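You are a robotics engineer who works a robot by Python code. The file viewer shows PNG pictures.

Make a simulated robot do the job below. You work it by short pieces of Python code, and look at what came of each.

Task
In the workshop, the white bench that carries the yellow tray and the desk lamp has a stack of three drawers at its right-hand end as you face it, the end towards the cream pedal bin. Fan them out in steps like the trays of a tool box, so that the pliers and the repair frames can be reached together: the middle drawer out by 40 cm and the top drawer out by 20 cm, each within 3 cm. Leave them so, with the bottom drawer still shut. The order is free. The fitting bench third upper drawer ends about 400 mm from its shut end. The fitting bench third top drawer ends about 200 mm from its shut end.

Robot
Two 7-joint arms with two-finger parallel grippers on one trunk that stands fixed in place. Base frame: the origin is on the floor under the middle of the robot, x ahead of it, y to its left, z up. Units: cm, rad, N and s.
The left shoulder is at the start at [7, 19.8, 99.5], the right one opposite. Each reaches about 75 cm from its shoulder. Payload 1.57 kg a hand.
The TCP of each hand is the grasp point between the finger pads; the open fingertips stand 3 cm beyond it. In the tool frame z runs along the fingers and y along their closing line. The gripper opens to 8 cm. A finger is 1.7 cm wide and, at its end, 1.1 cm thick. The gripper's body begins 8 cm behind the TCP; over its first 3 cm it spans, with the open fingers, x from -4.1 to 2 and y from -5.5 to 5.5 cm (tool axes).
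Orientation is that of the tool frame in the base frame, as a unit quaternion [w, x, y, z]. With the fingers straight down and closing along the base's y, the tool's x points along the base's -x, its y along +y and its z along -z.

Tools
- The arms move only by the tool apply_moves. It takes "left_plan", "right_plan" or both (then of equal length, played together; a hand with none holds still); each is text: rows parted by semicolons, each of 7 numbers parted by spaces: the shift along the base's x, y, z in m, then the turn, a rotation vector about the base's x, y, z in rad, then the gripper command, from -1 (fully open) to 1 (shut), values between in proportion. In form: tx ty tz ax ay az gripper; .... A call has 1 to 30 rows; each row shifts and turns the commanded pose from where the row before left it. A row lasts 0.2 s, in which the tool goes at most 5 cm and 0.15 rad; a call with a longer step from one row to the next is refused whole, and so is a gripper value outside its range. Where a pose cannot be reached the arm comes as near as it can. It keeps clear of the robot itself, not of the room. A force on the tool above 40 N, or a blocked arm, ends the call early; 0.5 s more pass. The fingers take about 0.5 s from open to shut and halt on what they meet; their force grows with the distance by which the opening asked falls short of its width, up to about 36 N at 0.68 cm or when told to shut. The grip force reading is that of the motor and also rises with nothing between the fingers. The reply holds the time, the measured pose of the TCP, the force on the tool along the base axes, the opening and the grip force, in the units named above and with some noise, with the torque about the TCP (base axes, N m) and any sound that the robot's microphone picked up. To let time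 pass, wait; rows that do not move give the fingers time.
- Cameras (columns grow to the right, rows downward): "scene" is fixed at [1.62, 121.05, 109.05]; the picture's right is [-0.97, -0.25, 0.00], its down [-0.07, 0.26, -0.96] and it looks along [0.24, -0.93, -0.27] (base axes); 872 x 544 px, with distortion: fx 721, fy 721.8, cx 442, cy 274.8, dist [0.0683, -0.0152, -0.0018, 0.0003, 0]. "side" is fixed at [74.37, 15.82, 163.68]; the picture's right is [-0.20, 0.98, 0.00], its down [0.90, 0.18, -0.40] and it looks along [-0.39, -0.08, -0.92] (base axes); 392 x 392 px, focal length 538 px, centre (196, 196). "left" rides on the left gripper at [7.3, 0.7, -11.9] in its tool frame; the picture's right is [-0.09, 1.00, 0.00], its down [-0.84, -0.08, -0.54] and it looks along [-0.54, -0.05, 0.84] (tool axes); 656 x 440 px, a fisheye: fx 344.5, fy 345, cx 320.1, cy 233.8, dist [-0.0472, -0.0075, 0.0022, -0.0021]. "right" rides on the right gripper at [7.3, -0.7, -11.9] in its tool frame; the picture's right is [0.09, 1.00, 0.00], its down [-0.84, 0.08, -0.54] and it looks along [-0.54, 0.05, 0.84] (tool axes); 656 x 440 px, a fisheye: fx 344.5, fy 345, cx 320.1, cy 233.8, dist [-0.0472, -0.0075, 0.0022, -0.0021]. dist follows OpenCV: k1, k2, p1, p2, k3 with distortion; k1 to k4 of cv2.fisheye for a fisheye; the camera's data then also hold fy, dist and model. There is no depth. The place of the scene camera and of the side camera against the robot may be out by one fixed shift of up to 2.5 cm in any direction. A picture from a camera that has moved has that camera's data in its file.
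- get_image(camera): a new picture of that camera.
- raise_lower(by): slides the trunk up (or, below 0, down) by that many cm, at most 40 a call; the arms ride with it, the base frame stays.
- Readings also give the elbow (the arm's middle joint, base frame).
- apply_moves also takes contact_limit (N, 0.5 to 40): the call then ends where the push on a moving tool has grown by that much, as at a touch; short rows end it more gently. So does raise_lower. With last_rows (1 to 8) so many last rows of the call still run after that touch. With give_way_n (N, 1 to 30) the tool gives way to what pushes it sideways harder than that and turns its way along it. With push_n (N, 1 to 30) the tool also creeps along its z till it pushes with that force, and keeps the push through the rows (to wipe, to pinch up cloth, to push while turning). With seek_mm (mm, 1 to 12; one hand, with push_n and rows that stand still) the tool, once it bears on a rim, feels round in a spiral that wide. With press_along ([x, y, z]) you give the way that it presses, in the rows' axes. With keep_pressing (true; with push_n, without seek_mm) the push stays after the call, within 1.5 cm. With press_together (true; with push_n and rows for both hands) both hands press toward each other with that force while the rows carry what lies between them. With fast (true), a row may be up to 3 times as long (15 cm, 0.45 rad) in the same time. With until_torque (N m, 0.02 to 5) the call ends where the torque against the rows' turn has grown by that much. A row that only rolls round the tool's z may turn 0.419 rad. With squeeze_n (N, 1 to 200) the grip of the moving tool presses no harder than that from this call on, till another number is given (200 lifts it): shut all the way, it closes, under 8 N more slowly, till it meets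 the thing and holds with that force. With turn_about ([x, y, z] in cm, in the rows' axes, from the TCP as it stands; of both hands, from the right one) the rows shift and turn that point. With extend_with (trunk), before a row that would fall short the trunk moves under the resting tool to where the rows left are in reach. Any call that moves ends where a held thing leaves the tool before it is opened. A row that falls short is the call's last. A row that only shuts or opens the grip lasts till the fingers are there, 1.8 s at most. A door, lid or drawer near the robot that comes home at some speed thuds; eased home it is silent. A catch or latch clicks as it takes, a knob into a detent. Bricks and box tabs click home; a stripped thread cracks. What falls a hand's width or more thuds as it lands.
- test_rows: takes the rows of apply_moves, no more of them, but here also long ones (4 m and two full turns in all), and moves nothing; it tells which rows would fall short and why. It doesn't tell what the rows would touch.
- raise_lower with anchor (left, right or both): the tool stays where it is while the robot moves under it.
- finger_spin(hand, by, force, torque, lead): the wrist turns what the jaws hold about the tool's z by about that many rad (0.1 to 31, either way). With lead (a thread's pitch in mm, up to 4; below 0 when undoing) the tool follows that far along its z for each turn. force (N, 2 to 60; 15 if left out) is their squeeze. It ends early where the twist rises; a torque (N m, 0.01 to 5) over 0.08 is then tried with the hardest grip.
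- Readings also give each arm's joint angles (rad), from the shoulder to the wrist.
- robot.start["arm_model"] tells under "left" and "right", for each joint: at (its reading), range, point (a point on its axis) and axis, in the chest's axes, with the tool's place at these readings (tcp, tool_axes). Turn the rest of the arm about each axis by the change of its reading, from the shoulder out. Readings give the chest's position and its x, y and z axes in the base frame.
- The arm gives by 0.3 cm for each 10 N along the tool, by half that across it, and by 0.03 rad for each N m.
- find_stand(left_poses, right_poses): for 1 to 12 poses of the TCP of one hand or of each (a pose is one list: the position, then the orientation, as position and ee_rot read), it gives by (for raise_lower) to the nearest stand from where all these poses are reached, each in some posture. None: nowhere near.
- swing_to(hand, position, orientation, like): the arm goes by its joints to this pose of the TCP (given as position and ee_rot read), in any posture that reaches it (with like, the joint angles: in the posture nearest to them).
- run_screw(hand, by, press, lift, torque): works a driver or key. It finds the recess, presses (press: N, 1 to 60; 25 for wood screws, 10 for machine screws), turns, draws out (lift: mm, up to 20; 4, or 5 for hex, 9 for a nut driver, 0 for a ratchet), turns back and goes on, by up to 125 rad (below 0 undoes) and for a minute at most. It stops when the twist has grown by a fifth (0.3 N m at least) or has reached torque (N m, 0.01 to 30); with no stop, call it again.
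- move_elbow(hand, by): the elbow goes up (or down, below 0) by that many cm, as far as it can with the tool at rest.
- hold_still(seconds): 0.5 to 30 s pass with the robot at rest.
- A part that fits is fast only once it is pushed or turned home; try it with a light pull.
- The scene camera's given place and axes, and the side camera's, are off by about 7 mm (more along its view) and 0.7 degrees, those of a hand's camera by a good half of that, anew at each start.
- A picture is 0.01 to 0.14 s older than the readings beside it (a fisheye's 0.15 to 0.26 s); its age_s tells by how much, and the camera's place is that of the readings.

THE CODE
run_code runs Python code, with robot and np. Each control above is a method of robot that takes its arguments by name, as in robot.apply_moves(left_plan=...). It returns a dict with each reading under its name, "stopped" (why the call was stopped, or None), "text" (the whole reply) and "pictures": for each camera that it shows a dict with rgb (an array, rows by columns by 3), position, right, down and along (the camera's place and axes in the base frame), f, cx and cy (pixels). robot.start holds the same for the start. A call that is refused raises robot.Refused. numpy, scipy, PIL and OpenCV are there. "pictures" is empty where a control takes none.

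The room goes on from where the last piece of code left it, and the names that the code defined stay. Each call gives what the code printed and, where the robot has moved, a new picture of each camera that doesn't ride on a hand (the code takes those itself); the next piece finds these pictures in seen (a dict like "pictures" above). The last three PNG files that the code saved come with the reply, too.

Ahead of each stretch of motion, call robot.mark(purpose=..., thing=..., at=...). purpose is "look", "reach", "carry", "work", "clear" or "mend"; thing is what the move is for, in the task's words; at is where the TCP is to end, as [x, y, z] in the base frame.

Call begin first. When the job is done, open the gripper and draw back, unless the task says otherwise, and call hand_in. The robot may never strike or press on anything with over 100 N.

Request:
begin()

```text
The code runs in /workdir/runs/start0.
t: 0.0
left_position: [44.58, 28.68, 103.9]
left_ee_rot: [0.0, -0.001, 1.0, 0.0]
left_ft_force: [-1.1, 0.2, 0.2]
left_ft_torque: [-0.01, 0.03, 0.01]
left_width: 8.0
left_grasp_force: 0.0
left_joint angles: [-0.394, 2.4, 0.791, 1.503, 2.321, -1.789, 0.511]
left_elbow: [16.5, 35.5, 117.02]
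right_position: [44.2, -8.84, 103.44]
right_ee_rot: [0.0, 0.0, 1.0, 0.0]
right_ft_force: [0.6, -0.9, -0.3]
right_ft_torque: [0.02, 0.04, -0.01]
right_width: 8.0
right_grasp_force: 0.1
right_joint angles: [2.108, 0.459, -1.543, 1.117, -1.23, 2.011, -2.4]
right_elbow: [27.28, -28.52, 111.62]
trunk travel left (down, up): [-56.8, 37.2]
chest position: [0.34, 0.06, 99.43]
chest axes: [[1.0, 0.0002, -0.0027], [-0.0002, 1.0, -0.0005], [0.0027, 0.0005, 1.0]]
at 0 s; pictures: scene, side
```

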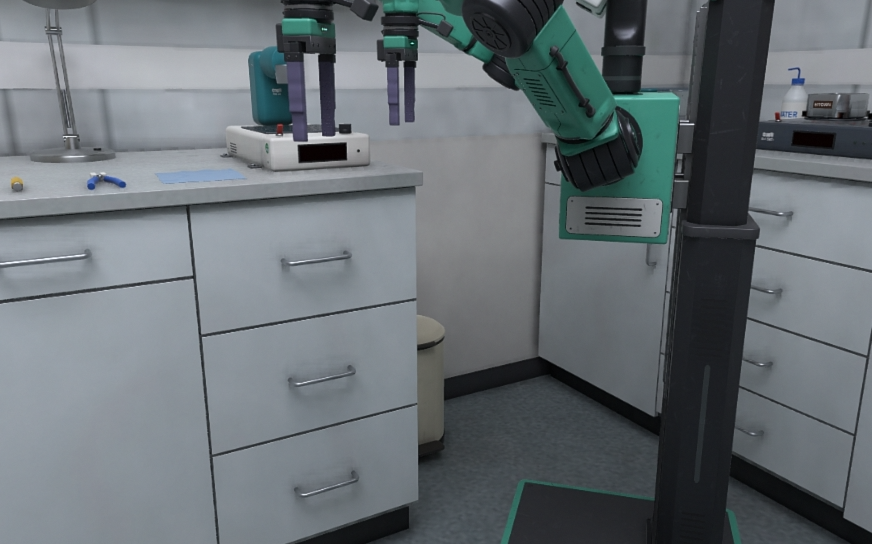

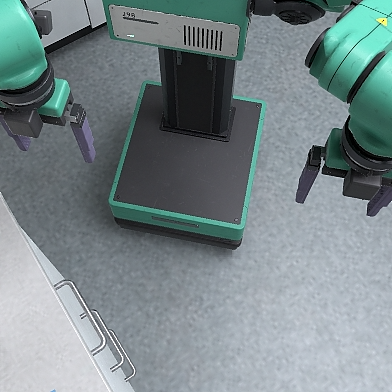

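```python
import numpy as np, cv2, json
from PIL import Image
S=robot.start
print(S.keys())
print(S['text'] if 'text' in S else '')
print(S['arm_model'])
P={}
for c in ['scene','side','left','right']:
    r=robot.get_image(camera=c)
    p=r['pictures'][c]; P[c]=p
    print(c,{k:v for k,v in p.items() if k!='rgb'})
Image.fromarray(P['scene']['rgb']).resize((1744,1088),Image.LANCZOS).save('scene.png')
Image.fromarray(P['side']['rgb']).resize((1176,1176),Image.LANCZOS).save('side.png')
Image.fromarray(np.vstack([P['left']['rgb'],P['right']['rgb']])).save('hands.png')
```

```text
dict_keys(['stopped', 'text', 't', 'left_position', 'left_ee_rot', 'left_ft_force', 'left_ft_torque', 'left_width', 'left_grasp_force', 'left_joint angles', 'left_elbow', 'right_position', 'right_ee_rot', 'right_ft_force', 'right_ft_torque', 'right_width', 'right_grasp_force', 'right_joint angles', 'right_elbow', 'trunk travel left (down, up)', 'chest position', 'chest axes', 'pictures', 'arm_model'])
t: 0.0
left_position: [44.58, 28.68, 103.9]
left_ee_rot: [0.0, -0.001, 1.0, 0.0]
left_ft_force: [-1.1, 0.2, 0.2]
left_ft_torque: [-0.01, 0.03, 0.01]
left_width: 8.0
left_grasp_force: 0.0
left_joint angles: [-0.394, 2.4, 0.791, 1.503, 2.321, -1.789, 0.511]
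left_elbow: [16.5, 35.5, 117.02]
right_position: [44.2, -8.84, 103.44]
right_ee_rot: [0.0, 0.0, 1.0, 0.0]
right_ft_force: [0.6, -0.9, -0.3]
right_ft_torque: [0.02, 0.04, -0.01]
right_width: 8.0
right_grasp_force: 0.1
right_joint angles: [2.108, 0.459, -1.543, 1.117, -1.23, 2.011, -2.4]
right_elbow: [27.28, -28.52, 111.62]
trunk travel left (down, up): [-56.8, 37.2]
chest position: [0.34, 0.06, 99.43]
chest axes: [[1.0, 0.0002, -0.0027], [-0.0002, 1.0, -0.0005], [0.0027, 0.0005, 1.0]]
{'left': {'at': [-0.39514, 2.39913, 0.79046, 1.5029, 2.32111, -1.78914, 0.51103], 'range': [[-1.15192, 2.96706], [-0.40143, 2.56563], [-2.56563, 2.56563], [0.03491, 2.51327], [-2.86234, 2.86234], [-2.00713, 2.00713], [-3.00197, 3.00197]], 'point': [[6.73, 13.3, 0.06], [6.73, 19.79, 0.06], [8.85, 24.85, 5.16], [16.09, 35.21, 17.56], [24.48, 32.84, 21.43], [43.78, 28.61, 25.72], [43.81, 28.61, 20.22]], 'axis': [[0.0, -1.0, -0.0005], [0.924, 0.0002, -0.3824], [-0.2818, -0.6758, -0.6811], [0.4747, 0.5187, -0.711], [-0.851, 0.4766, -0.2205], [-0.488, -0.8729, -0.0036], [-0.0052, -0.0012, 1.0]], 'slides': [False, False, False, False, False, False, False], 'tcp': [43.89, 28.63, 4.72], 'tool_axes': [[-1.0, -0.0012, -0.0052], [-0.0013, 1.0, 0.0012], [0.0052, 0.0012, -1.0]]}, 'right': {'at': [2.10836, 0.45885, -1.542, 1.11771, -1.23098, 2.01062, -2.39948], 'range': [[-1.15192, 2.96706], [-0.40143, 2.56563], [-2.56563, 2.56563], [0.03491, 2.51327], [-2.86234, 2.86234], [-2.00713, 2.00713], [-3.00197, 3.00197]], 'point': [[6.73, -13.4, 0.04], [6.73, -19.89, 0.04], [12.5, -23.21, 3.49], [26.96, -28.47, 12.26], [34.5, -25.08, 17.02], [43.51, -8.99, 25.32], [43.53, -8.99, 19.82]], 'axis': [[0.0, -1.0, -0.0005], [0.5143, 0.0004, -0.8576], [0.7689, -0.4431, 0.4609], [-0.525, -0.0262, 0.8507], [0.6646, 0.6117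, 0.4291], [-0.6762, 0.7367, -0.0028], [0.0046, 0.0004, -1.0]], 'slides': [False, False, False, False, False, False, False], 'tcp': [43.6, -8.98, 4.32], 'tool_axes': [[-1.0, -0.0004, -0.0046], [-0.0004, 1.0, 0.0004], [0.0046, 0.0004, -1.0]]}}
scene {'position': array([  1.62, 121.05, 109.05]), 'right': array([-0.9679, -0.2513,  0.    ]), 'down': array([-0.0682,  0.2627, -0.9625]), 'along': array([ 0.2418, -0.9316, -0.2714]), 'f': 721.0, 'cx': 442.0, 'cy': 274.8, 'fy': 721.8, 'dist': array([ 0.0683, -0.0152, -0.0018,  0.0003,  0.    ]), 'model': 'radial', 'age_s': 0.127}
side {'position': array([ 74.37,  15.82, 163.68]), 'right': array([-0.2017,  0.9794,  0.    ]), 'down': array([ 0.8977,  0.1849, -0.3999]), 'along': array([-0.3917, -0.0807, -0.9165]), 'f': 538.5, 'cx': 196.0, 'cy': 196.0, 'age_s': 0.1}
left {'position': array([ 37.16,  29.61, 115.85]), 'right': array([ 9.160e-02,  9.958e-01, -3.000e-04]), 'down': array([ 0.8365, -0.0767,  0.5426]), 'along': array([ 0.5404, -0.05  , -0.84  ]), 'f': 344.5, 'cx': 320.1, 'cy': 233.8, 'fy': 345.0, 'dist': array([-0.0472, -0.0075,  0.0022, -0.0021]), 'model': 'fisheye', 'age_s': 0.195}
right {'position': array([ 36.82,  -9.41, 115.51]), 'right': array([-9.310e-02,  9.957e-01, -2.000e-04]), 'down': array([0.8378, 0.0784, 0.5404]), 'along': array([ 0.538 ,  0.0501, -0.8414]), 'f': 344.5, 'cx': 320.1, 'cy': 233.8, 'fy': 345.0, 'dist': array([-0.0472, -0.0075,  0.0022, -0.0021]), 'model': 'fisheye', 'age_s': 0.24}
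at 0 s; pictures: scene.png, side.png, hands.png
```

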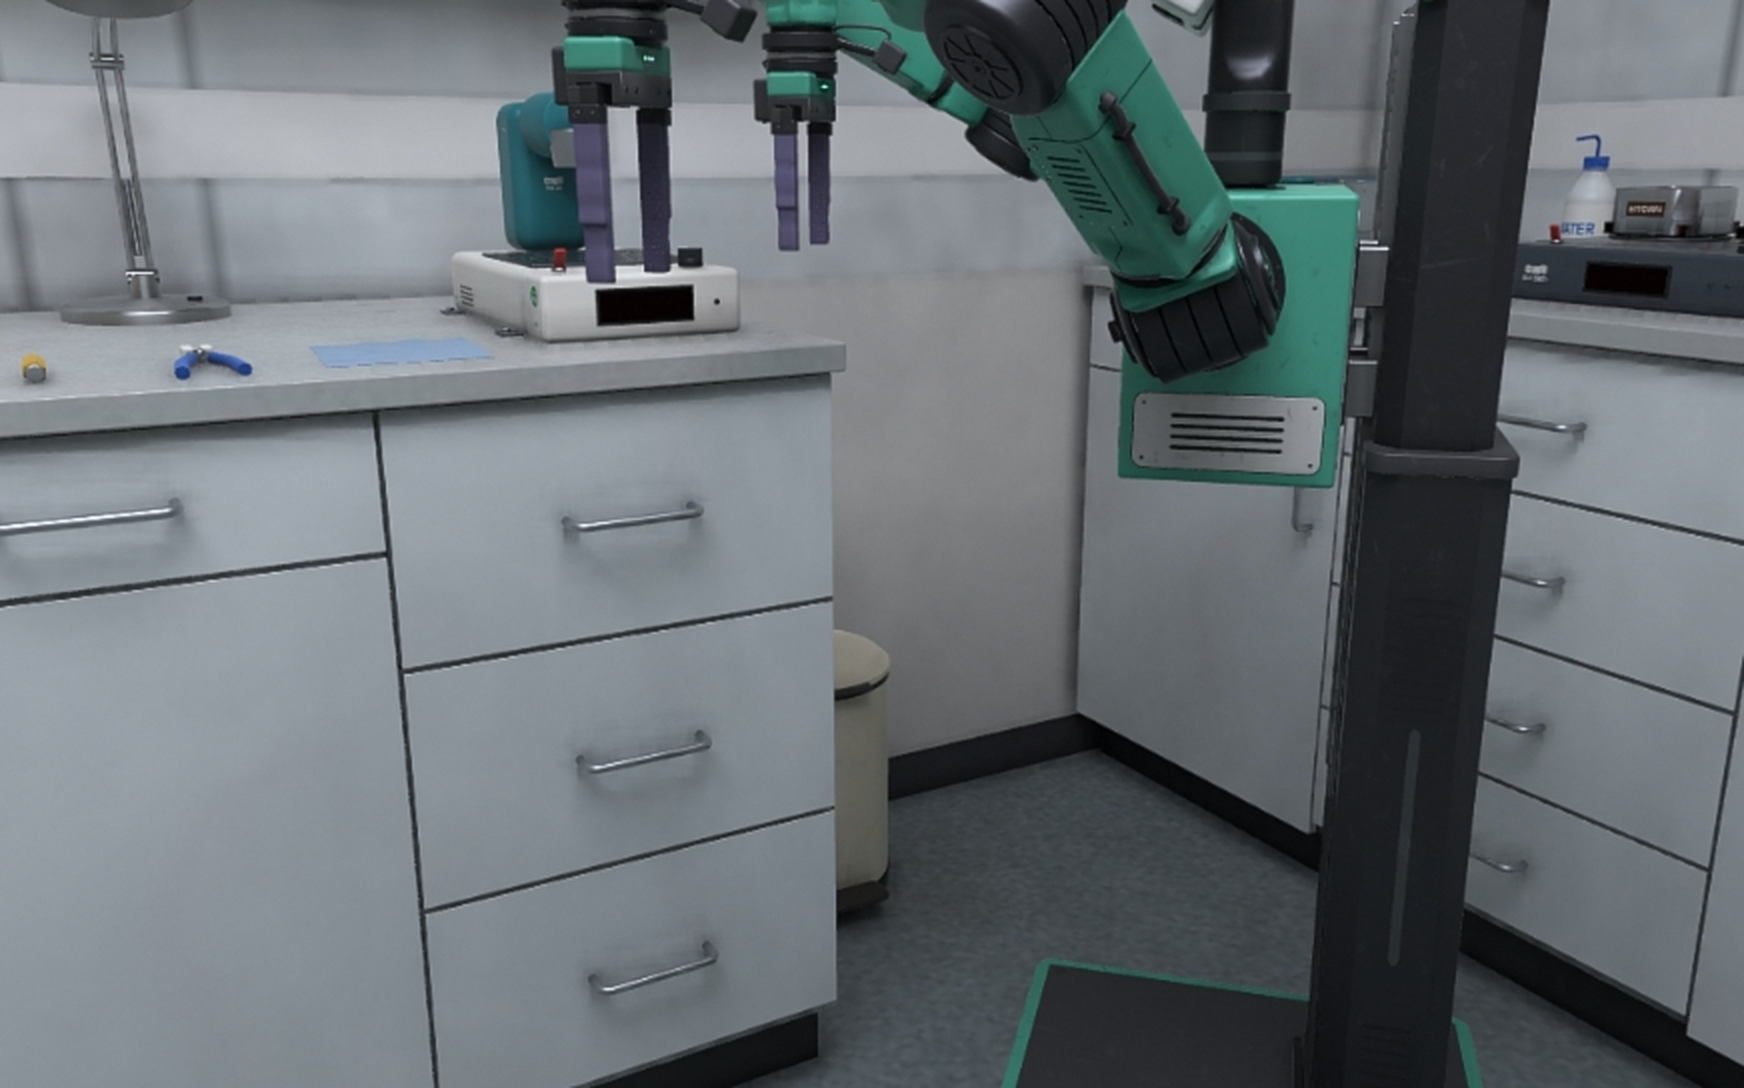

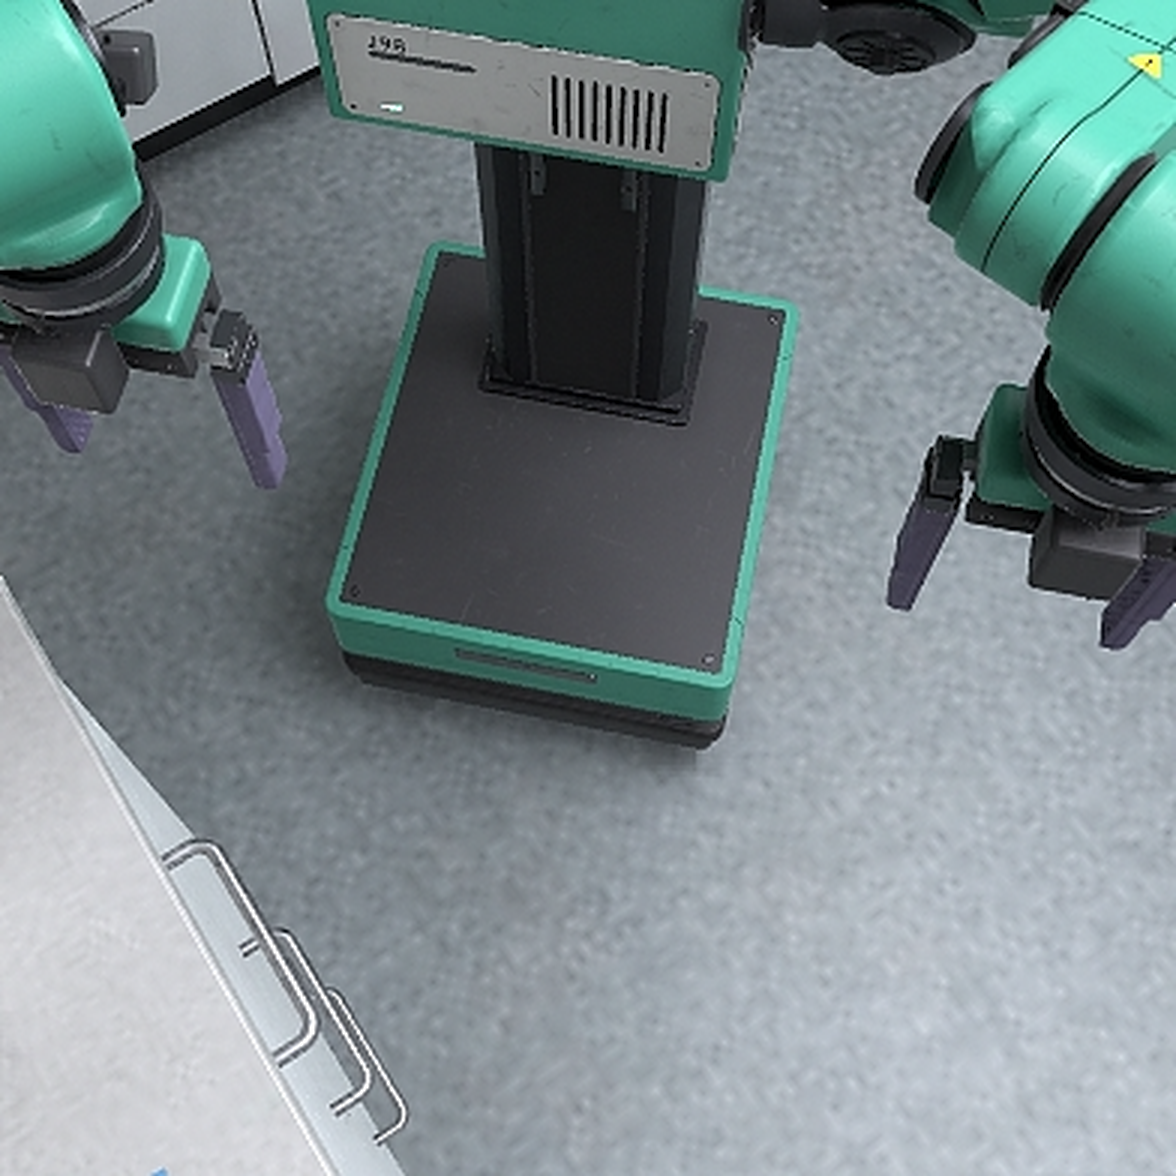

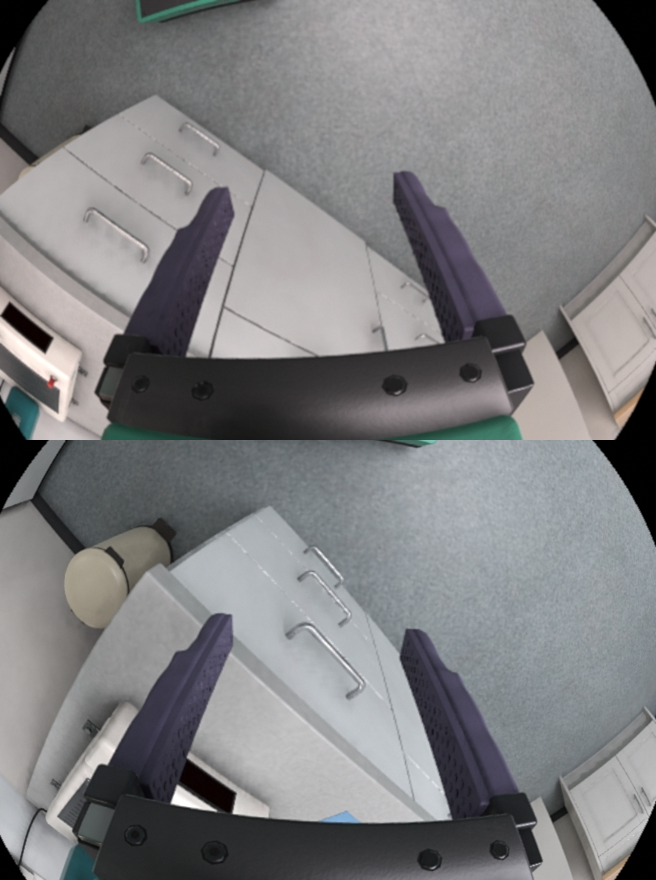

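```python
def crop(p,box,s,name,grid=20):
    x0,y0,x1,y1=box
    im=cv2.resize(p['rgb'][y0:y1,x0:x1],None,fx=s,fy=s,interpolation=cv2.INTER_CUBIC).copy()
    for x in range((x0//grid+1)*grid,x1,grid):
        X=int((x-x0+0.5)*s); cv2.line(im,(X,0),(X,10),(255,0,0),1); cv2.putText(im,str(x),(X-12,22),0,0.4,(255,0,0),1)
    for y in range((y0//grid+1)*grid,y1,grid):
        Y=int((y-y0+0.5)*s); cv2.line(im,(0,Y),(10,Y),(255,0,0),1); cv2.putText(im,str(y),(12,Y+4),0,0.4,(255,0,0),1)
    for x in range((x0//grid+1)*grid,x1,grid):
        for y in range((y0//grid+1)*grid,y1,grid):
            cv2.circle(im,(int((x-x0+0.5)*s),int((y-y0+0.5)*s)),1,(255,0,0),-1)
    Image.fromarray(im).save(name)
crop(P['scene'],(170,160,450,544),3,'a.png')
crop(P['left'],(0,80,280,290),4,'b.png')
crop(P['right'],(140,50,420,280),4,'c.png')
```

```text
at 0 s; pictures: a.png, b.png, c.png
```

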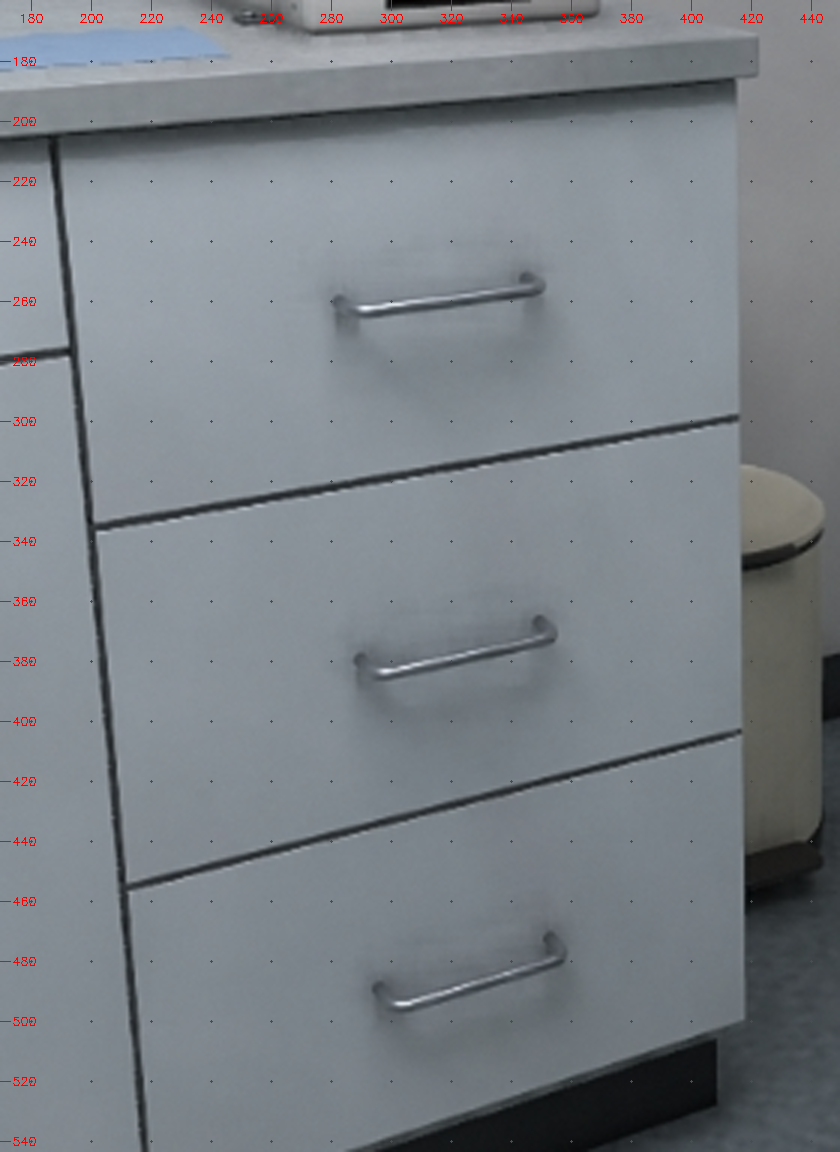

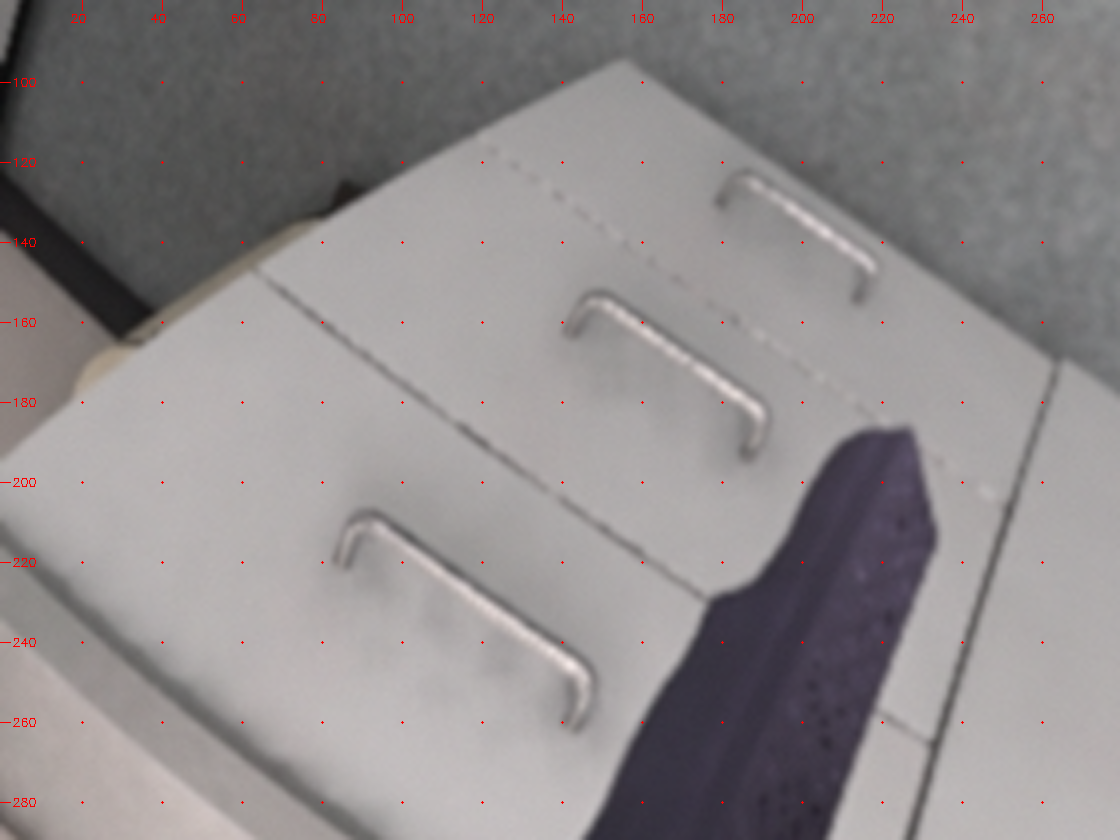

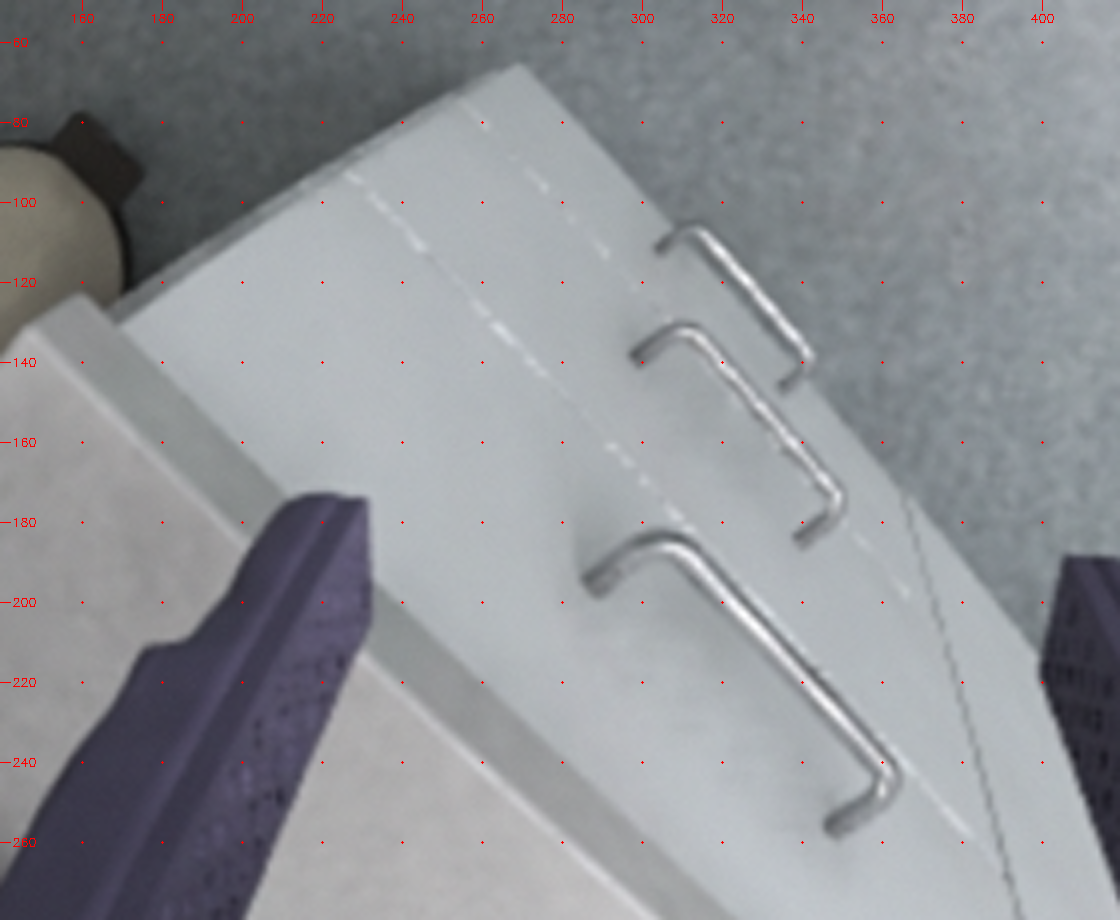

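```python
def KD(p):
    K=np.array([[p['f'],0,p['cx']],[0,p.get('fy',p['f']),p['cy']],[0,0,1.]])
    return K,np.array(p.get('dist',np.zeros(5)),float)
def Rm(p): return np.array([p['right'],p['down'],p['along']],float)
def ray(p,uv):
    K,D=KD(p); a=np.array([[uv]],float)
    n=(cv2.fisheye.undistortPoints(a,K,D) if p.get('model')=='fisheye' else cv2.undistortPoints(a,K,D))[0,0]
    d=Rm(p).T@np.array([n[0],n[1],1]); return np.array(p['position'],float),d/np.linalg.norm(d)
def proj(p,X):
    X=np.atleast_2d(np.array(X,float)); K,D=KD(p)
    c=((X-p['position'])@Rm(p).T).reshape(-1,1,3)
    if p.get('model')=='fisheye': u=cv2.fisheye.projectPoints(c,np.zeros(3),np.zeros(3),K,D)[0]
    else: u=cv2.projectPoints(c,np.zeros(3),np.zeros(3),K,D)[0]
    return u.reshape(-1,2)
def tri(obs):
    A=np.zeros((3,3));b=np.zeros(3);rs=[]
    for p,uv in obs:
        o,d=ray(p,uv);M=np.eye(3)-np.outer(d,d);A+=M;b+=M@o;rs.append((o,M))
    X=np.linalg.solve(A,b); return X,[round(float(np.linalg.norm(M@(X-o))),2) for o,M in rs]
def sc(x,y): return (170+x/3-.5,160+y/3-.5)
def lf(x,y): return (x/4-.5,80+y/4-.5)
def rt(x,y): return (140+x/4-.5,50+y/4-.5)
def sd(x,y): return (x/3-.5,y/3-.5)
pts={
'topR':dict(scene=sc(526,278),left=lf(341,566),right=rt(594,585)),
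'topL':dict(scene=sc(340,302),left=lf(574,724),right=rt(835,826)),
'midR':dict(scene=sc(540,622),left=lf(571,332),right=rt(637,357),side=sd(245,950)),
'midL':dict(scene=sc(361,660),left=lf(747,455),right=rt(801,541),side=sd(336,1109)),
'botR':dict(scene=sc(550,938),left=lf(722,203),right=rt(659,248)),
'botL':dict(scene=sc(379,989),left=lf(859,298),right=rt(783,386),side=sd(378,1140)),
'c12R':dict(scene=sc(739,417),left=lf(252,267),right=rt(345,172)),
'c23R':dict(scene=sc(742,732),left=lf(473,137),right=rt(458,96)),
'c3R':dict(scene=sc(745,1019),left=lf(626,59),right=rt(523,65)),
'c12L':dict(scene=sc(92,527),left=lf(934,745)),
'c23L':dict(scene=sc(124,888),left=lf(1009,508)),
'c3L':dict(left=lf(1060,361),right=rt(900,490)),
'wtop':dict(scene=sc(758,34),right=rt(28,328)),
'wbot':dict(scene=sc(758,76),right=rt(82,293)),
}
for k,o in pts.items():
    X,r=tri([(P[c],uv) for c,uv in o.items()])
    s=''
    if 'left' in o and 'right' in o:
        X2,r2=tri([(P[c],o[c]) for c in('left','right')]); s=(X2.round(1),r2)
    print(k,X.round(1),r,s)
```

```text
topR [ 57.2 -12.2  74.2] [0.82, 0.66, 0.57] (array([ 56.9, -11.7,  75.5]), [0.01, 0.01])
topL [66.2 -2.8 74.3] [0.78, 0.49, 0.57] (array([65.9, -2.6, 75.3]), [0.06, 0.06])
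midR [ 57.1 -12.5  48.7] [0.6, 0.68, 0.7, 0.27] (array([ 56.6, -11.7,  51.1]), [0.04, 0.04])
midL [66.4 -3.2 48.9] [0.64, 0.6, 0.8, 0.26] (array([65.5, -2.7, 51.3]), [0.11, 0.11])
botR [ 56.9 -12.4  23.7] [0.45, 0.79, 0.6] (array([ 56.3, -11.7,  26.9]), [0.03, 0.03])
botL [66.2 -3.3 23.5] [0.41, 0.79, 0.89, 0.38] (array([65. , -2.7, 27.4]), [0.07, 0.07])
c12R [ 45.7 -24.2  61.3] [0.6, 0.68, 0.65] (array([ 45.6, -23.2,  63.3]), [0.2, 0.2])
c23R [ 45.6 -24.4  36. ] [0.49, 0.84, 0.59] (array([ 45.4, -23.2,  39.1]), [0.0, 0.0])
c3R [ 45.5 -24.1  11.4] [0.49, 0.88, 0.75] (array([ 45.3, -22.9,  15.6]), [0.2, 0.2])
c12L [78.6  7.5 60.8] [0.19, 0.19] 
c23L [78.6  7.3 35.2] [0.01, 0.01] 
c3L [76.3  8.3 15.5] [0.16, 0.16] (array([76.3,  8.3, 15.5]), [0.16, 0.16])
wtop [ 44.1 -23.9  89.1] [0.57, 0.57] 
wbot [ 44.1 -23.9  86.1] [0.57, 0.57]
at 0 s; pictures: none, as the robot has not moved
```

```python
crop(P['scene'],(270,40,430,160),7,'a.png',10)
crop(P['side'],(0,260,160,392),7,'b.png',10)
crop(P['side'],(0,90,392,230),4,'c.png',10)
from scipy.spatial.transform import Rotation as Rot
def q2R(q): return Rot.from_quat([q[1],q[2],q[3],q[0]]).as_matrix()
def R2q(R):
    q=Rot.from_matrix(R).as_quat(); return [q[3],q[0],q[1],q[2]]
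for h in('left','right'):
    R=q2R(S[h+'_ee_rot']);p=np.array(S[h+'_position'])
    for s in(1,-1):
        X=p+R@np.array([0,s*4.55,3.0])
        print(h,s,X.round(1),proj(P['scene'],X).round(1),proj(P['side'],X).round(1),proj(P[h],X).round(1), proj(P[h],p+R@np.array([0.85,s*4.0,3.0])).round(1),proj(P[h],p+R@np.array([-0.85,s*4.0,3.0])).round(1))
```

```text
left 1 [ 44.6  33.2 100.9] [[292.2 135.1]] [[379.2 208.5]] [[407.5 189.1]] [[396.7 173.9]] [[396.4 205.1]]
left -1 [ 44.6  24.1 100.9] [[320.6 129.8]] [[307.2 195.3]] [[225.6 204.5]] [[232.3 188.2]] [[239.3 218. ]]
right 1 [ 44.2  -4.3 100.4] [[387.7 120.5]] [[ 93.3 154.4]] [[407.5 202.9]] [[400.5 186.5]] [[394.  216.4]]
right -1 [ 44.2 -13.4 100.4] [[403.  117.4]] [[ 27.9 142.3]] [[226.2 187.8]] [[236.7 172.6]] [[237.2 203.7]]
at 0 s; pictures: a.png, b.png, c.png
```

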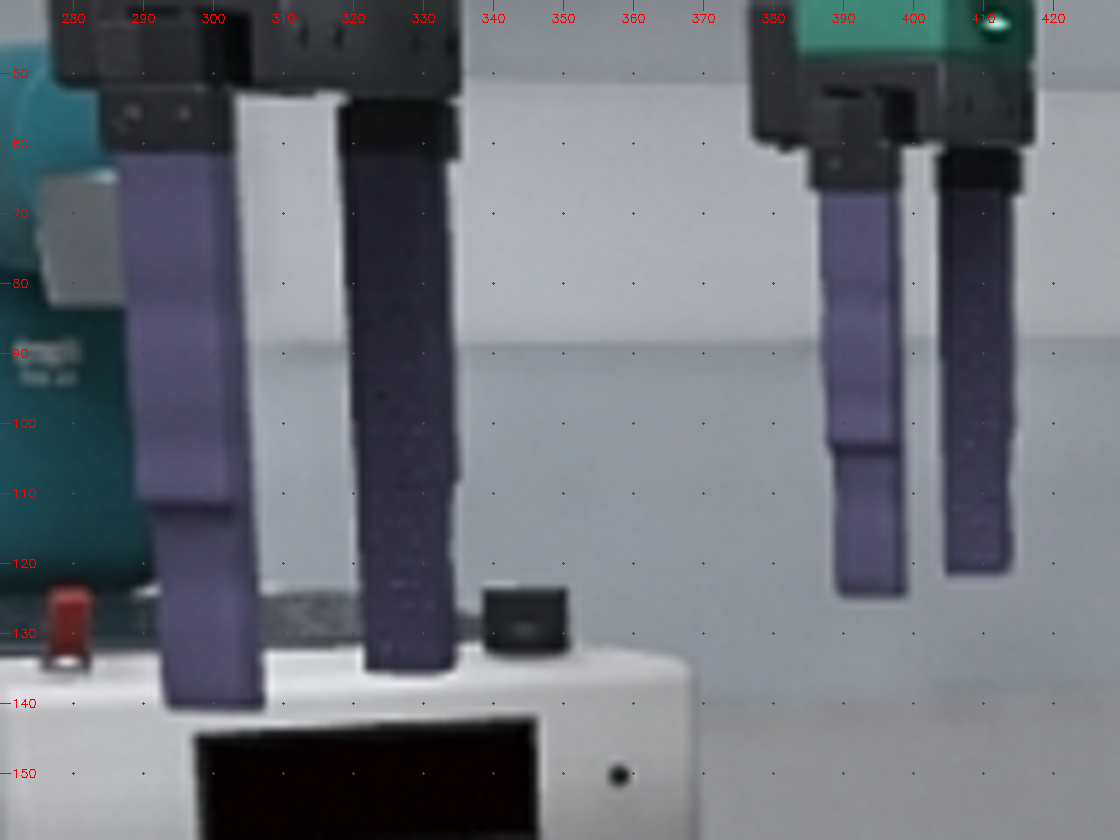

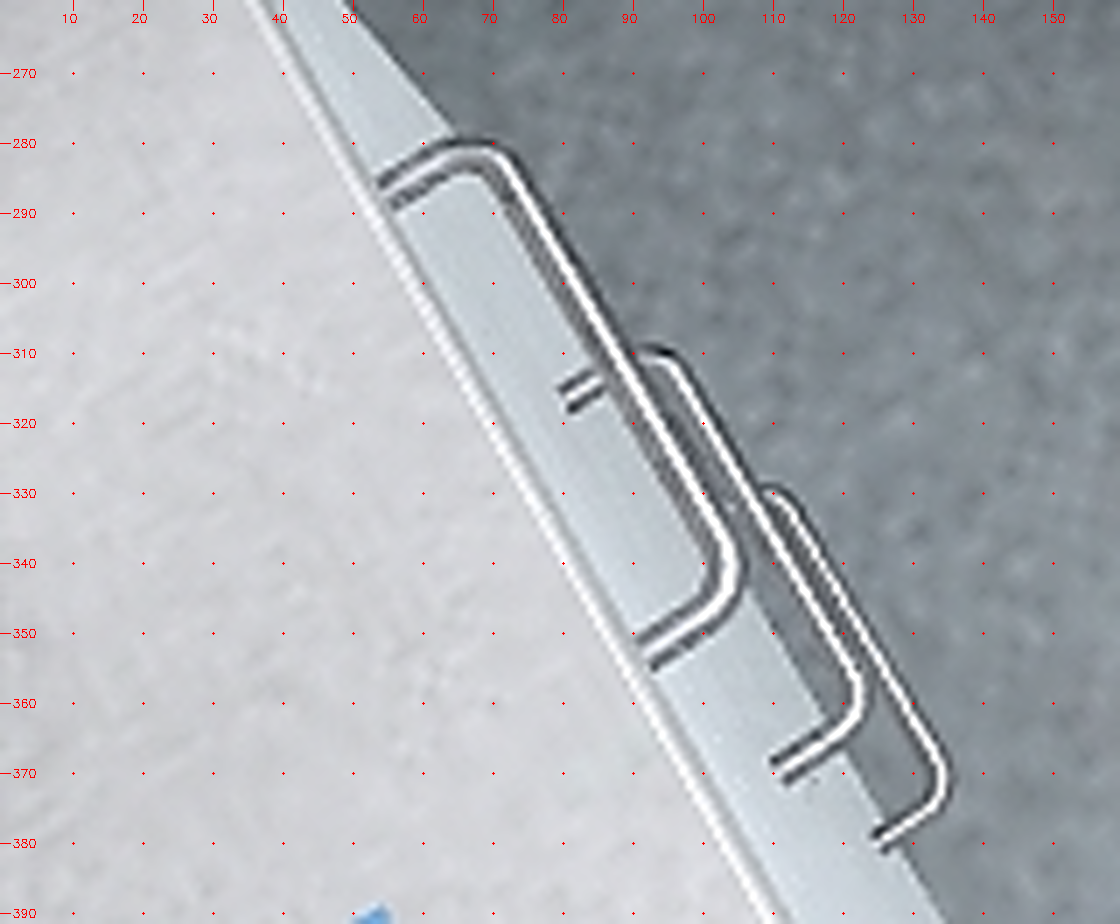

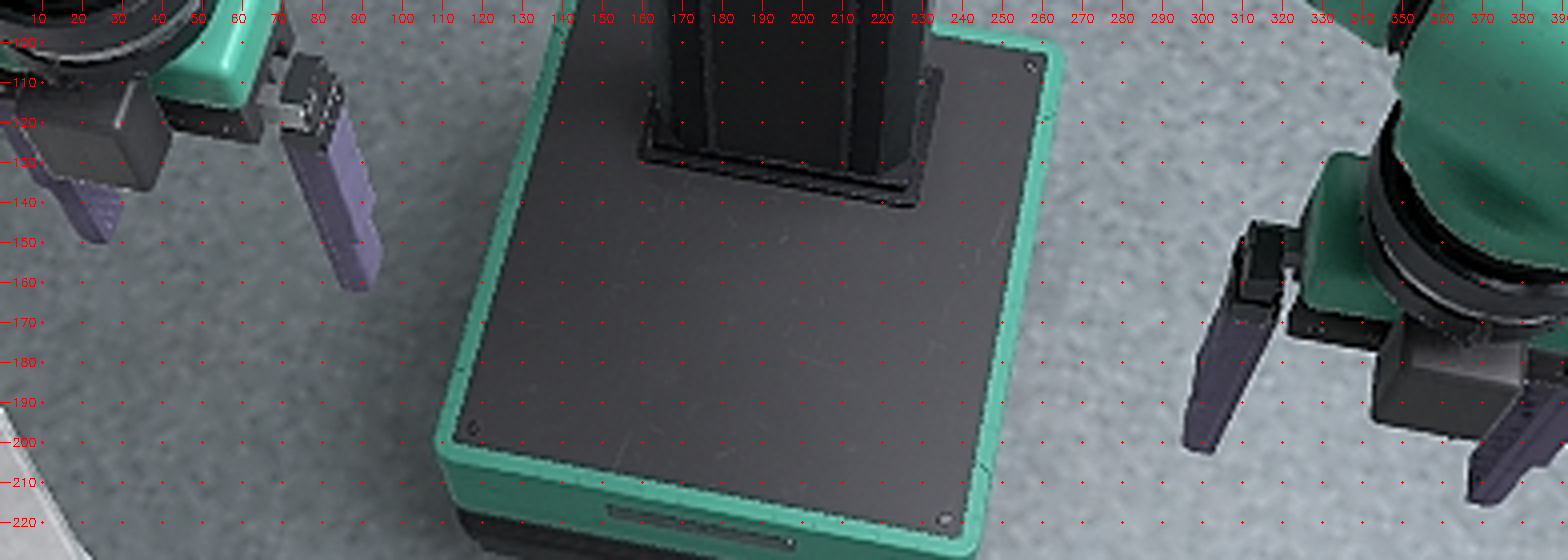

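```python
from scipy.optimize import least_squares
def adj(p,d):
    q=dict(p); R=Rm(p)
    U,_,Vt=np.linalg.svd(R); R=U@Vt
    q['position']=np.array(p['position'])+R.T@d[:3]
    R2=Rot.from_rotvec(d[3:]).as_matrix()@R
    q['right'],q['down'],q['along']=R2; return q
# g: cx,cy,theta,zmid,pitch,halfhandle,halfwidth,standoff,gapoff
def frame(g):
    u=np.array([np.cos(g[2]),np.sin(g[2]),0]); n=np.array([-u[1],u[0],0]); return np.array([g[0],g[1],0]),u,n
Z=np.array([0,0,1.])
def model(g):
    c,u,n=frame(g); M={}
    for k,i in(('top',1),('mid',0),('bot',-1)):
        for s,sg in(('L',1),('R',-1)):
            M[k+s]=c+u*sg*g[5]+Z*(g[3]+i*g[4])
        M[k+'bar']=c+n*g[7]+Z*(g[3]+i*g[4])
    for k,i in(('c12',.5),('c23',-.5),('c3',-1.5)):
        for s,sg in(('L',1),('R',-1)):
            M[k+s]=c+u*(sg*g[6]+(0.15 if s=='R' else 0))+Z*(g[3]+i*g[4]+g[8]+(0.15 if k=='c3' else 0))
    return M
def tip(h,v,St=S): return np.array(St[h+'_position'])+q2R(St[h+'_ee_rot'])@np.array(v,float)
known=[('scene',P['scene'],tip('left',[0,4.55,3]),(300.2,140.6)),('scene',P['scene'],tip('left',[0,-4.55,3]),(328.2,135.3)),
('scene',P['scene'],tip('right',[0,4.55,3]),(394.2,124.6)),('scene',P['scene'],tip('right',[0,-4.55,3]),(409.4,121.5)),
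('side',P['side'],tip('left',[-.85,4.4,3]),(370.5,215.3)),('side',P['side'],tip('left',[-.85,-4.4,3]),(299.3,202.3)),
('side',P['side'],tip('right',[-.85,4.4,3]),(88.5,162.2)),('side',P['side'],tip('right',[-.85,-4.4,3]),(23.2,150.2)),
('left',P['left'],tip('left',[.85,-4,3]),lf(912,428)),('right',P['right'],tip('right',[.85,-4,3]),rt(368,498)),('right',P['right'],tip('right',[.85,4,3]),rt(1064,556))]
known=known[:8]
def sd7(x,y): return (x/7-.5,260+y/7-.5)
bars=[('scene',P['scene'],'top',sc(380,310)),('scene',P['scene'],'top',sc(510,293)),('scene',P['scene'],'mid',sc(400,671)),('scene',P['scene'],'mid',sc(520,645)),
('scene',P['scene'],'bot',sc(420,1001)),('scene',P['scene'],'bot',sc(540,964)),
('left',P['left'],'top',lf(420,553)),('left',P['left'],'top',lf(550,650)),('left',P['left'],'mid',lf(640,324)),('left',P['left'],'mid',lf(740,394)),
('right',P['right'],'top',rt(720,587)),('right',P['right'],'top',rt(860,735)),('right',P['right'],'mid',rt(720,362)),('right',P['right'],'mid',rt(820,473)),
('side',P['side'],'top',sd7(540,215)),('side',P['side'],'top',sd7(700,491)),('side',P['side'],'mid',sd7(700,407)),('side',P['side'],'mid',sd7(840,648))]
cams=['scene','side','left','right']
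extra=[]
def linedist(p,A,u,uv):
    o,d=ray(p,uv); w=np.cross(d,u); w/=np.linalg.norm(w)
    return (A-o)@w/np.linalg.norm(A-o)*p['f']
def res(x):
    g=x[:9]; D={c:x[9+6*i:15+6*i] for i,c in enumerate(cams)}; M=model(g); r=[]
    c0,u,n=frame(g)
    for k,o in pts.items():
        for c,uv in o.items(): r+=list((proj(adj(P[c],D[c]),M[k])[0]-uv)/(0.8 if k[0]!='c' else 1.0)) if k in M else []
    for c,p,k,uv in extra: r+=list((proj(adj(p,D[c]),M[k])[0]-uv)/1.0)
    for c,p,X,uv in known: r+=list((proj(adj(p,D[c]),X)[0]-uv)/1.0)
    for c,p,k,uv in bars: r.append(linedist(adj(p,D[c]),M[k+'bar'],u,uv)/0.7)
    for c in cams:
        r+=list(D[c][:3]/(1.4 if c in('scene','side') else .3)); r+=list(D[c][3:]/np.radians(.6 if c in('scene','side') else .35))
    return np.array(r)
x0=np.r_[61.7,-7.7,0.77,49,25,6.4,22.5,3.3,0,np.zeros(24)]
sol=least_squares(res,x0,loss='soft_l1'); x=sol.x
cov=np.linalg.inv(sol.jac.T@sol.jac)
print(x[:9].round(3),np.sqrt(np.diag(cov))[:9].round(3),np.degrees(x[2]));print(x[9:].reshape(4,6).round(3)); print(np.abs(sol.fun).max(),sol.fun.std())
g=x[:9];D={c:x[9+6*i:15+6*i] for i,c in enumerate(cams)};M=model(g);c0,u,n=frame(g)
for k in M: print(k,M[k].round(1))
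A={c:adj(P[c],D[c]) for c in cams}
print('worktop',tri([(A[c],uv) for c,uv in pts['wtop'].items()]))
print('chest front-left bottom',tri([(A['scene'],(559.5,238)),(A['side'],sd(725,182))]))
print('base front-right top',tri([(A['scene'],(521,480)),(A['side'],sd(328,607))]))
```

```text
[62.118 -7.147  0.788 49.678 24.879  6.474 22.799  3.105  0.167] [0.195 0.207 0.005 0.477 0.223 0.06  0.182 0.071 0.108] 45.12114437238879
[[-9.810e-01 -6.950e-01  6.940e-01 -2.000e-03  1.000e-03  2.000e-03]
 [ 2.200e-01 -3.580e-01 -1.043e+00  3.000e-03 -6.000e-03 -2.000e-03]
 [ 1.670e-01 -5.800e-02 -1.800e-02  7.000e-03 -1.000e-02 -1.000e-03]
 [ 3.800e-02 -1.610e-01  2.880e-01  6.000e-03  2.000e-03 -4.000e-03]]
1.735581202493563 0.49806343877231
topL [66.7 -2.6 74.6]
topR [ 57.6 -11.7  74.6]
topbar [59.9 -5.  74.6]
midL [66.7 -2.6 49.7]
midR [ 57.6 -11.7  49.7]
midbar [59.9 -5.  49.7]
botL [66.7 -2.6 24.8]
botR [ 57.6 -11.7  24.8]
botbar [59.9 -5.  24.8]
c12L [78.2  9.  62.3]
c12R [ 46.1 -23.2  62.3]
c23L [78.2  9.  37.4]
c23R [ 46.1 -23.2  37.4]
c3L [78.2  9.  12.7]
c3R [ 46.1 -23.2  12.7]
worktop (array([ 44.48040559, -23.07072517,  89.95919236]), [0.05, 0.05])
chest front-left bottom (array([12.66391602, 12.26040278, 85.30935422]), [0.07, 0.07])
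base front-right top (array([ 21.34131492, -19.18611813,  24.13864614]), [0.08, 0.08])
at 0 s; pictures: none, as the robot has not moved
```

```python
AM=S['arm_model']
def fk(h,q,chest=None):
    m=AM[h]; R=np.eye(3); t=np.zeros(3); Pn=[]
    for i in range(7):
        p=np.array(m['point'][i]); a=np.array(m['axis'][i]); a=a/np.linalg.norm(a)
        Pn.append(R@p+t)
        Ri=Rot.from_rotvec(a*(q[i]-m['at'][i])).as_matrix()
        t=R@(p-Ri@p)+t; R=R@Ri
    ch=np.array(S['chest position']) if chest is None else np.array(chest)
    return R@np.array(m['tcp'])+t+ch, R@np.array(m['tool_axes']).T, np.array(Pn)+ch
def Rtool(t,yaw=0):
    z=-n*np.cos(t)-Z*np.sin(t); xx=-u; y=np.cross(z,xx); R=np.c_[xx,y,z]
    return R@Rot.from_rotvec([0,yaw,0]).as_matrix()
rng=np.array(AM['left']['range'])
def ik(p,R,q0,ch,w=0.05):
    def f(q):
        a,B,_=fk('left',q,ch); return np.r_[a-p,30*Rot.from_matrix(B@R.T).as_rotvec(),w*(q-q0)]
    s=least_squares(f,np.clip(q0,rng[:,0]+.06,rng[:,1]-.06),bounds=(rng[:,0]+.05,rng[:,1]-.05)); return s.x,np.linalg.norm(s.fun[:6])
def rowstr(rows): return '; '.join(' '.join('%.5f'%v for v in r) for r in rows)
p0=np.array(S['left_position']);R0=q2R(S['left_ee_rot'])
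for td in(0,15,25):
    R=Rtool(np.radians(td)); q=R2q(R)
    G=M['midbar']-R[:,2]*1.0;T=M['topbar']-R[:,2]*1.0
    print(td,'mid',robot.find_stand(left_poses=[list(G+n*s)+q for s in(0,20,40,47)])['text'])
    print(td,'top',robot.find_stand(left_poses=[list(T+n*s)+q for s in(0,20,30,47)])['text'])
R=Rtool(np.radians(15));G=M['midbar']-R[:,2]*1.0
for d in(15,20):
    tgt=G+n*12+Z*d
    print(robot.test_rows(left_plan=rowstr([np.r_[(tgt-p0)/100,Rot.from_matrix(R@R0.T).as_rotvec(),0],np.r_[-n*.12,0,0,0,0],np.r_[n*.47,0,0,0,0]]))['text'])
rs=np.random.RandomState(0)
ch=np.array(S['chest position'])-Z*18
for i in range(14):
    q0=np.array(S['left_joint angles']) if i==0 else rs.uniform(rng[:,0],rng[:,1])
    q,e=ik(G+n*12,R,q0,ch); print(q.round(2),round(e,2),fk('left',q,ch)[2][3].round(0))
```

```text
0 mid by: -30.0
0 top by: -10.0
15 mid by: -30.0
15 top by: 0.0
25 mid by: -30.0
25 top by: 0.0
left hand would fall short: row 1, 2, 3 (row 1: joint 1, 2 at its end (1 is at the shoulder); short by 6.8 cm and 0.227 rad; another posture of the arm reaches the last pose; with extend_with the robot looks for a place from which the rows are in reach)
left hand would fall short: row 1, 2, 3 (row 1: joint 1, 2 at its end (1 is at the shoulder); short by 3.4 cm and 0.122 rad; another posture of the arm reaches the last pose; with extend_with the robot looks for a place from which the rows are in reach)
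[-1.1   2.52  0.41  2.18  2.33  0.72  1.03] 7.39 [27. 34. 89.]
[-0.03  0.32 -0.3   1.54 -1.57  0.51 -2.95] 0.53 [ 9. 27. 57.]
[ 0.17  0.68 -0.88  1.71 -0.12 -0.    2.27] 0.0 [12. 34. 61.]
[-1.1  -0.35 -0.69  2.46  2.81  0.59  2.95] 42.18 [-12.  10.  69.]
[ 0.95  0.04  2.52  0.08 -0.62 -1.11 -0.68] 12.73 [26. 22. 65.]
[-0.03  0.32 -0.3   1.54 -1.57  0.51 -2.95] 0.53 [ 9. 27. 57.]
[-0.03  0.32 -0.3   1.54 -1.57  0.51 -2.95] 0.53 [ 9. 27. 57.]
[ 1.55 -0.35  2.52  1.41 -0.52 -1.54 -0.94] 4.74 [31. 13. 79.]
[ 0.79  0.9  -1.38  1.58 -2.33 -0.16 -1.33] 0.0 [20. 38. 69.]
[ 0.69  0.9  -1.21  1.67 -2.81 -0.04 -0.9 ] 0.0 [19. 38. 69.]
[-0.03  0.31 -0.29  1.54 -1.57  0.51 -2.95] 0.53 [ 9. 27. 57.]
[ 2.92  2.52  2.52  2.    0.1  -0.1   1.81] 6.27 [ 5. 33. 60.]
[ 0.14  0.67 -0.84  1.81  0.31 -0.09  1.82] 0.0 [12. 34. 61.]
[-0.03  0.32 -0.3   1.54 -1.57  0.51 -2.95] 0.53 [ 9. 27. 57.]
at 0 s; pictures: scene, side
```

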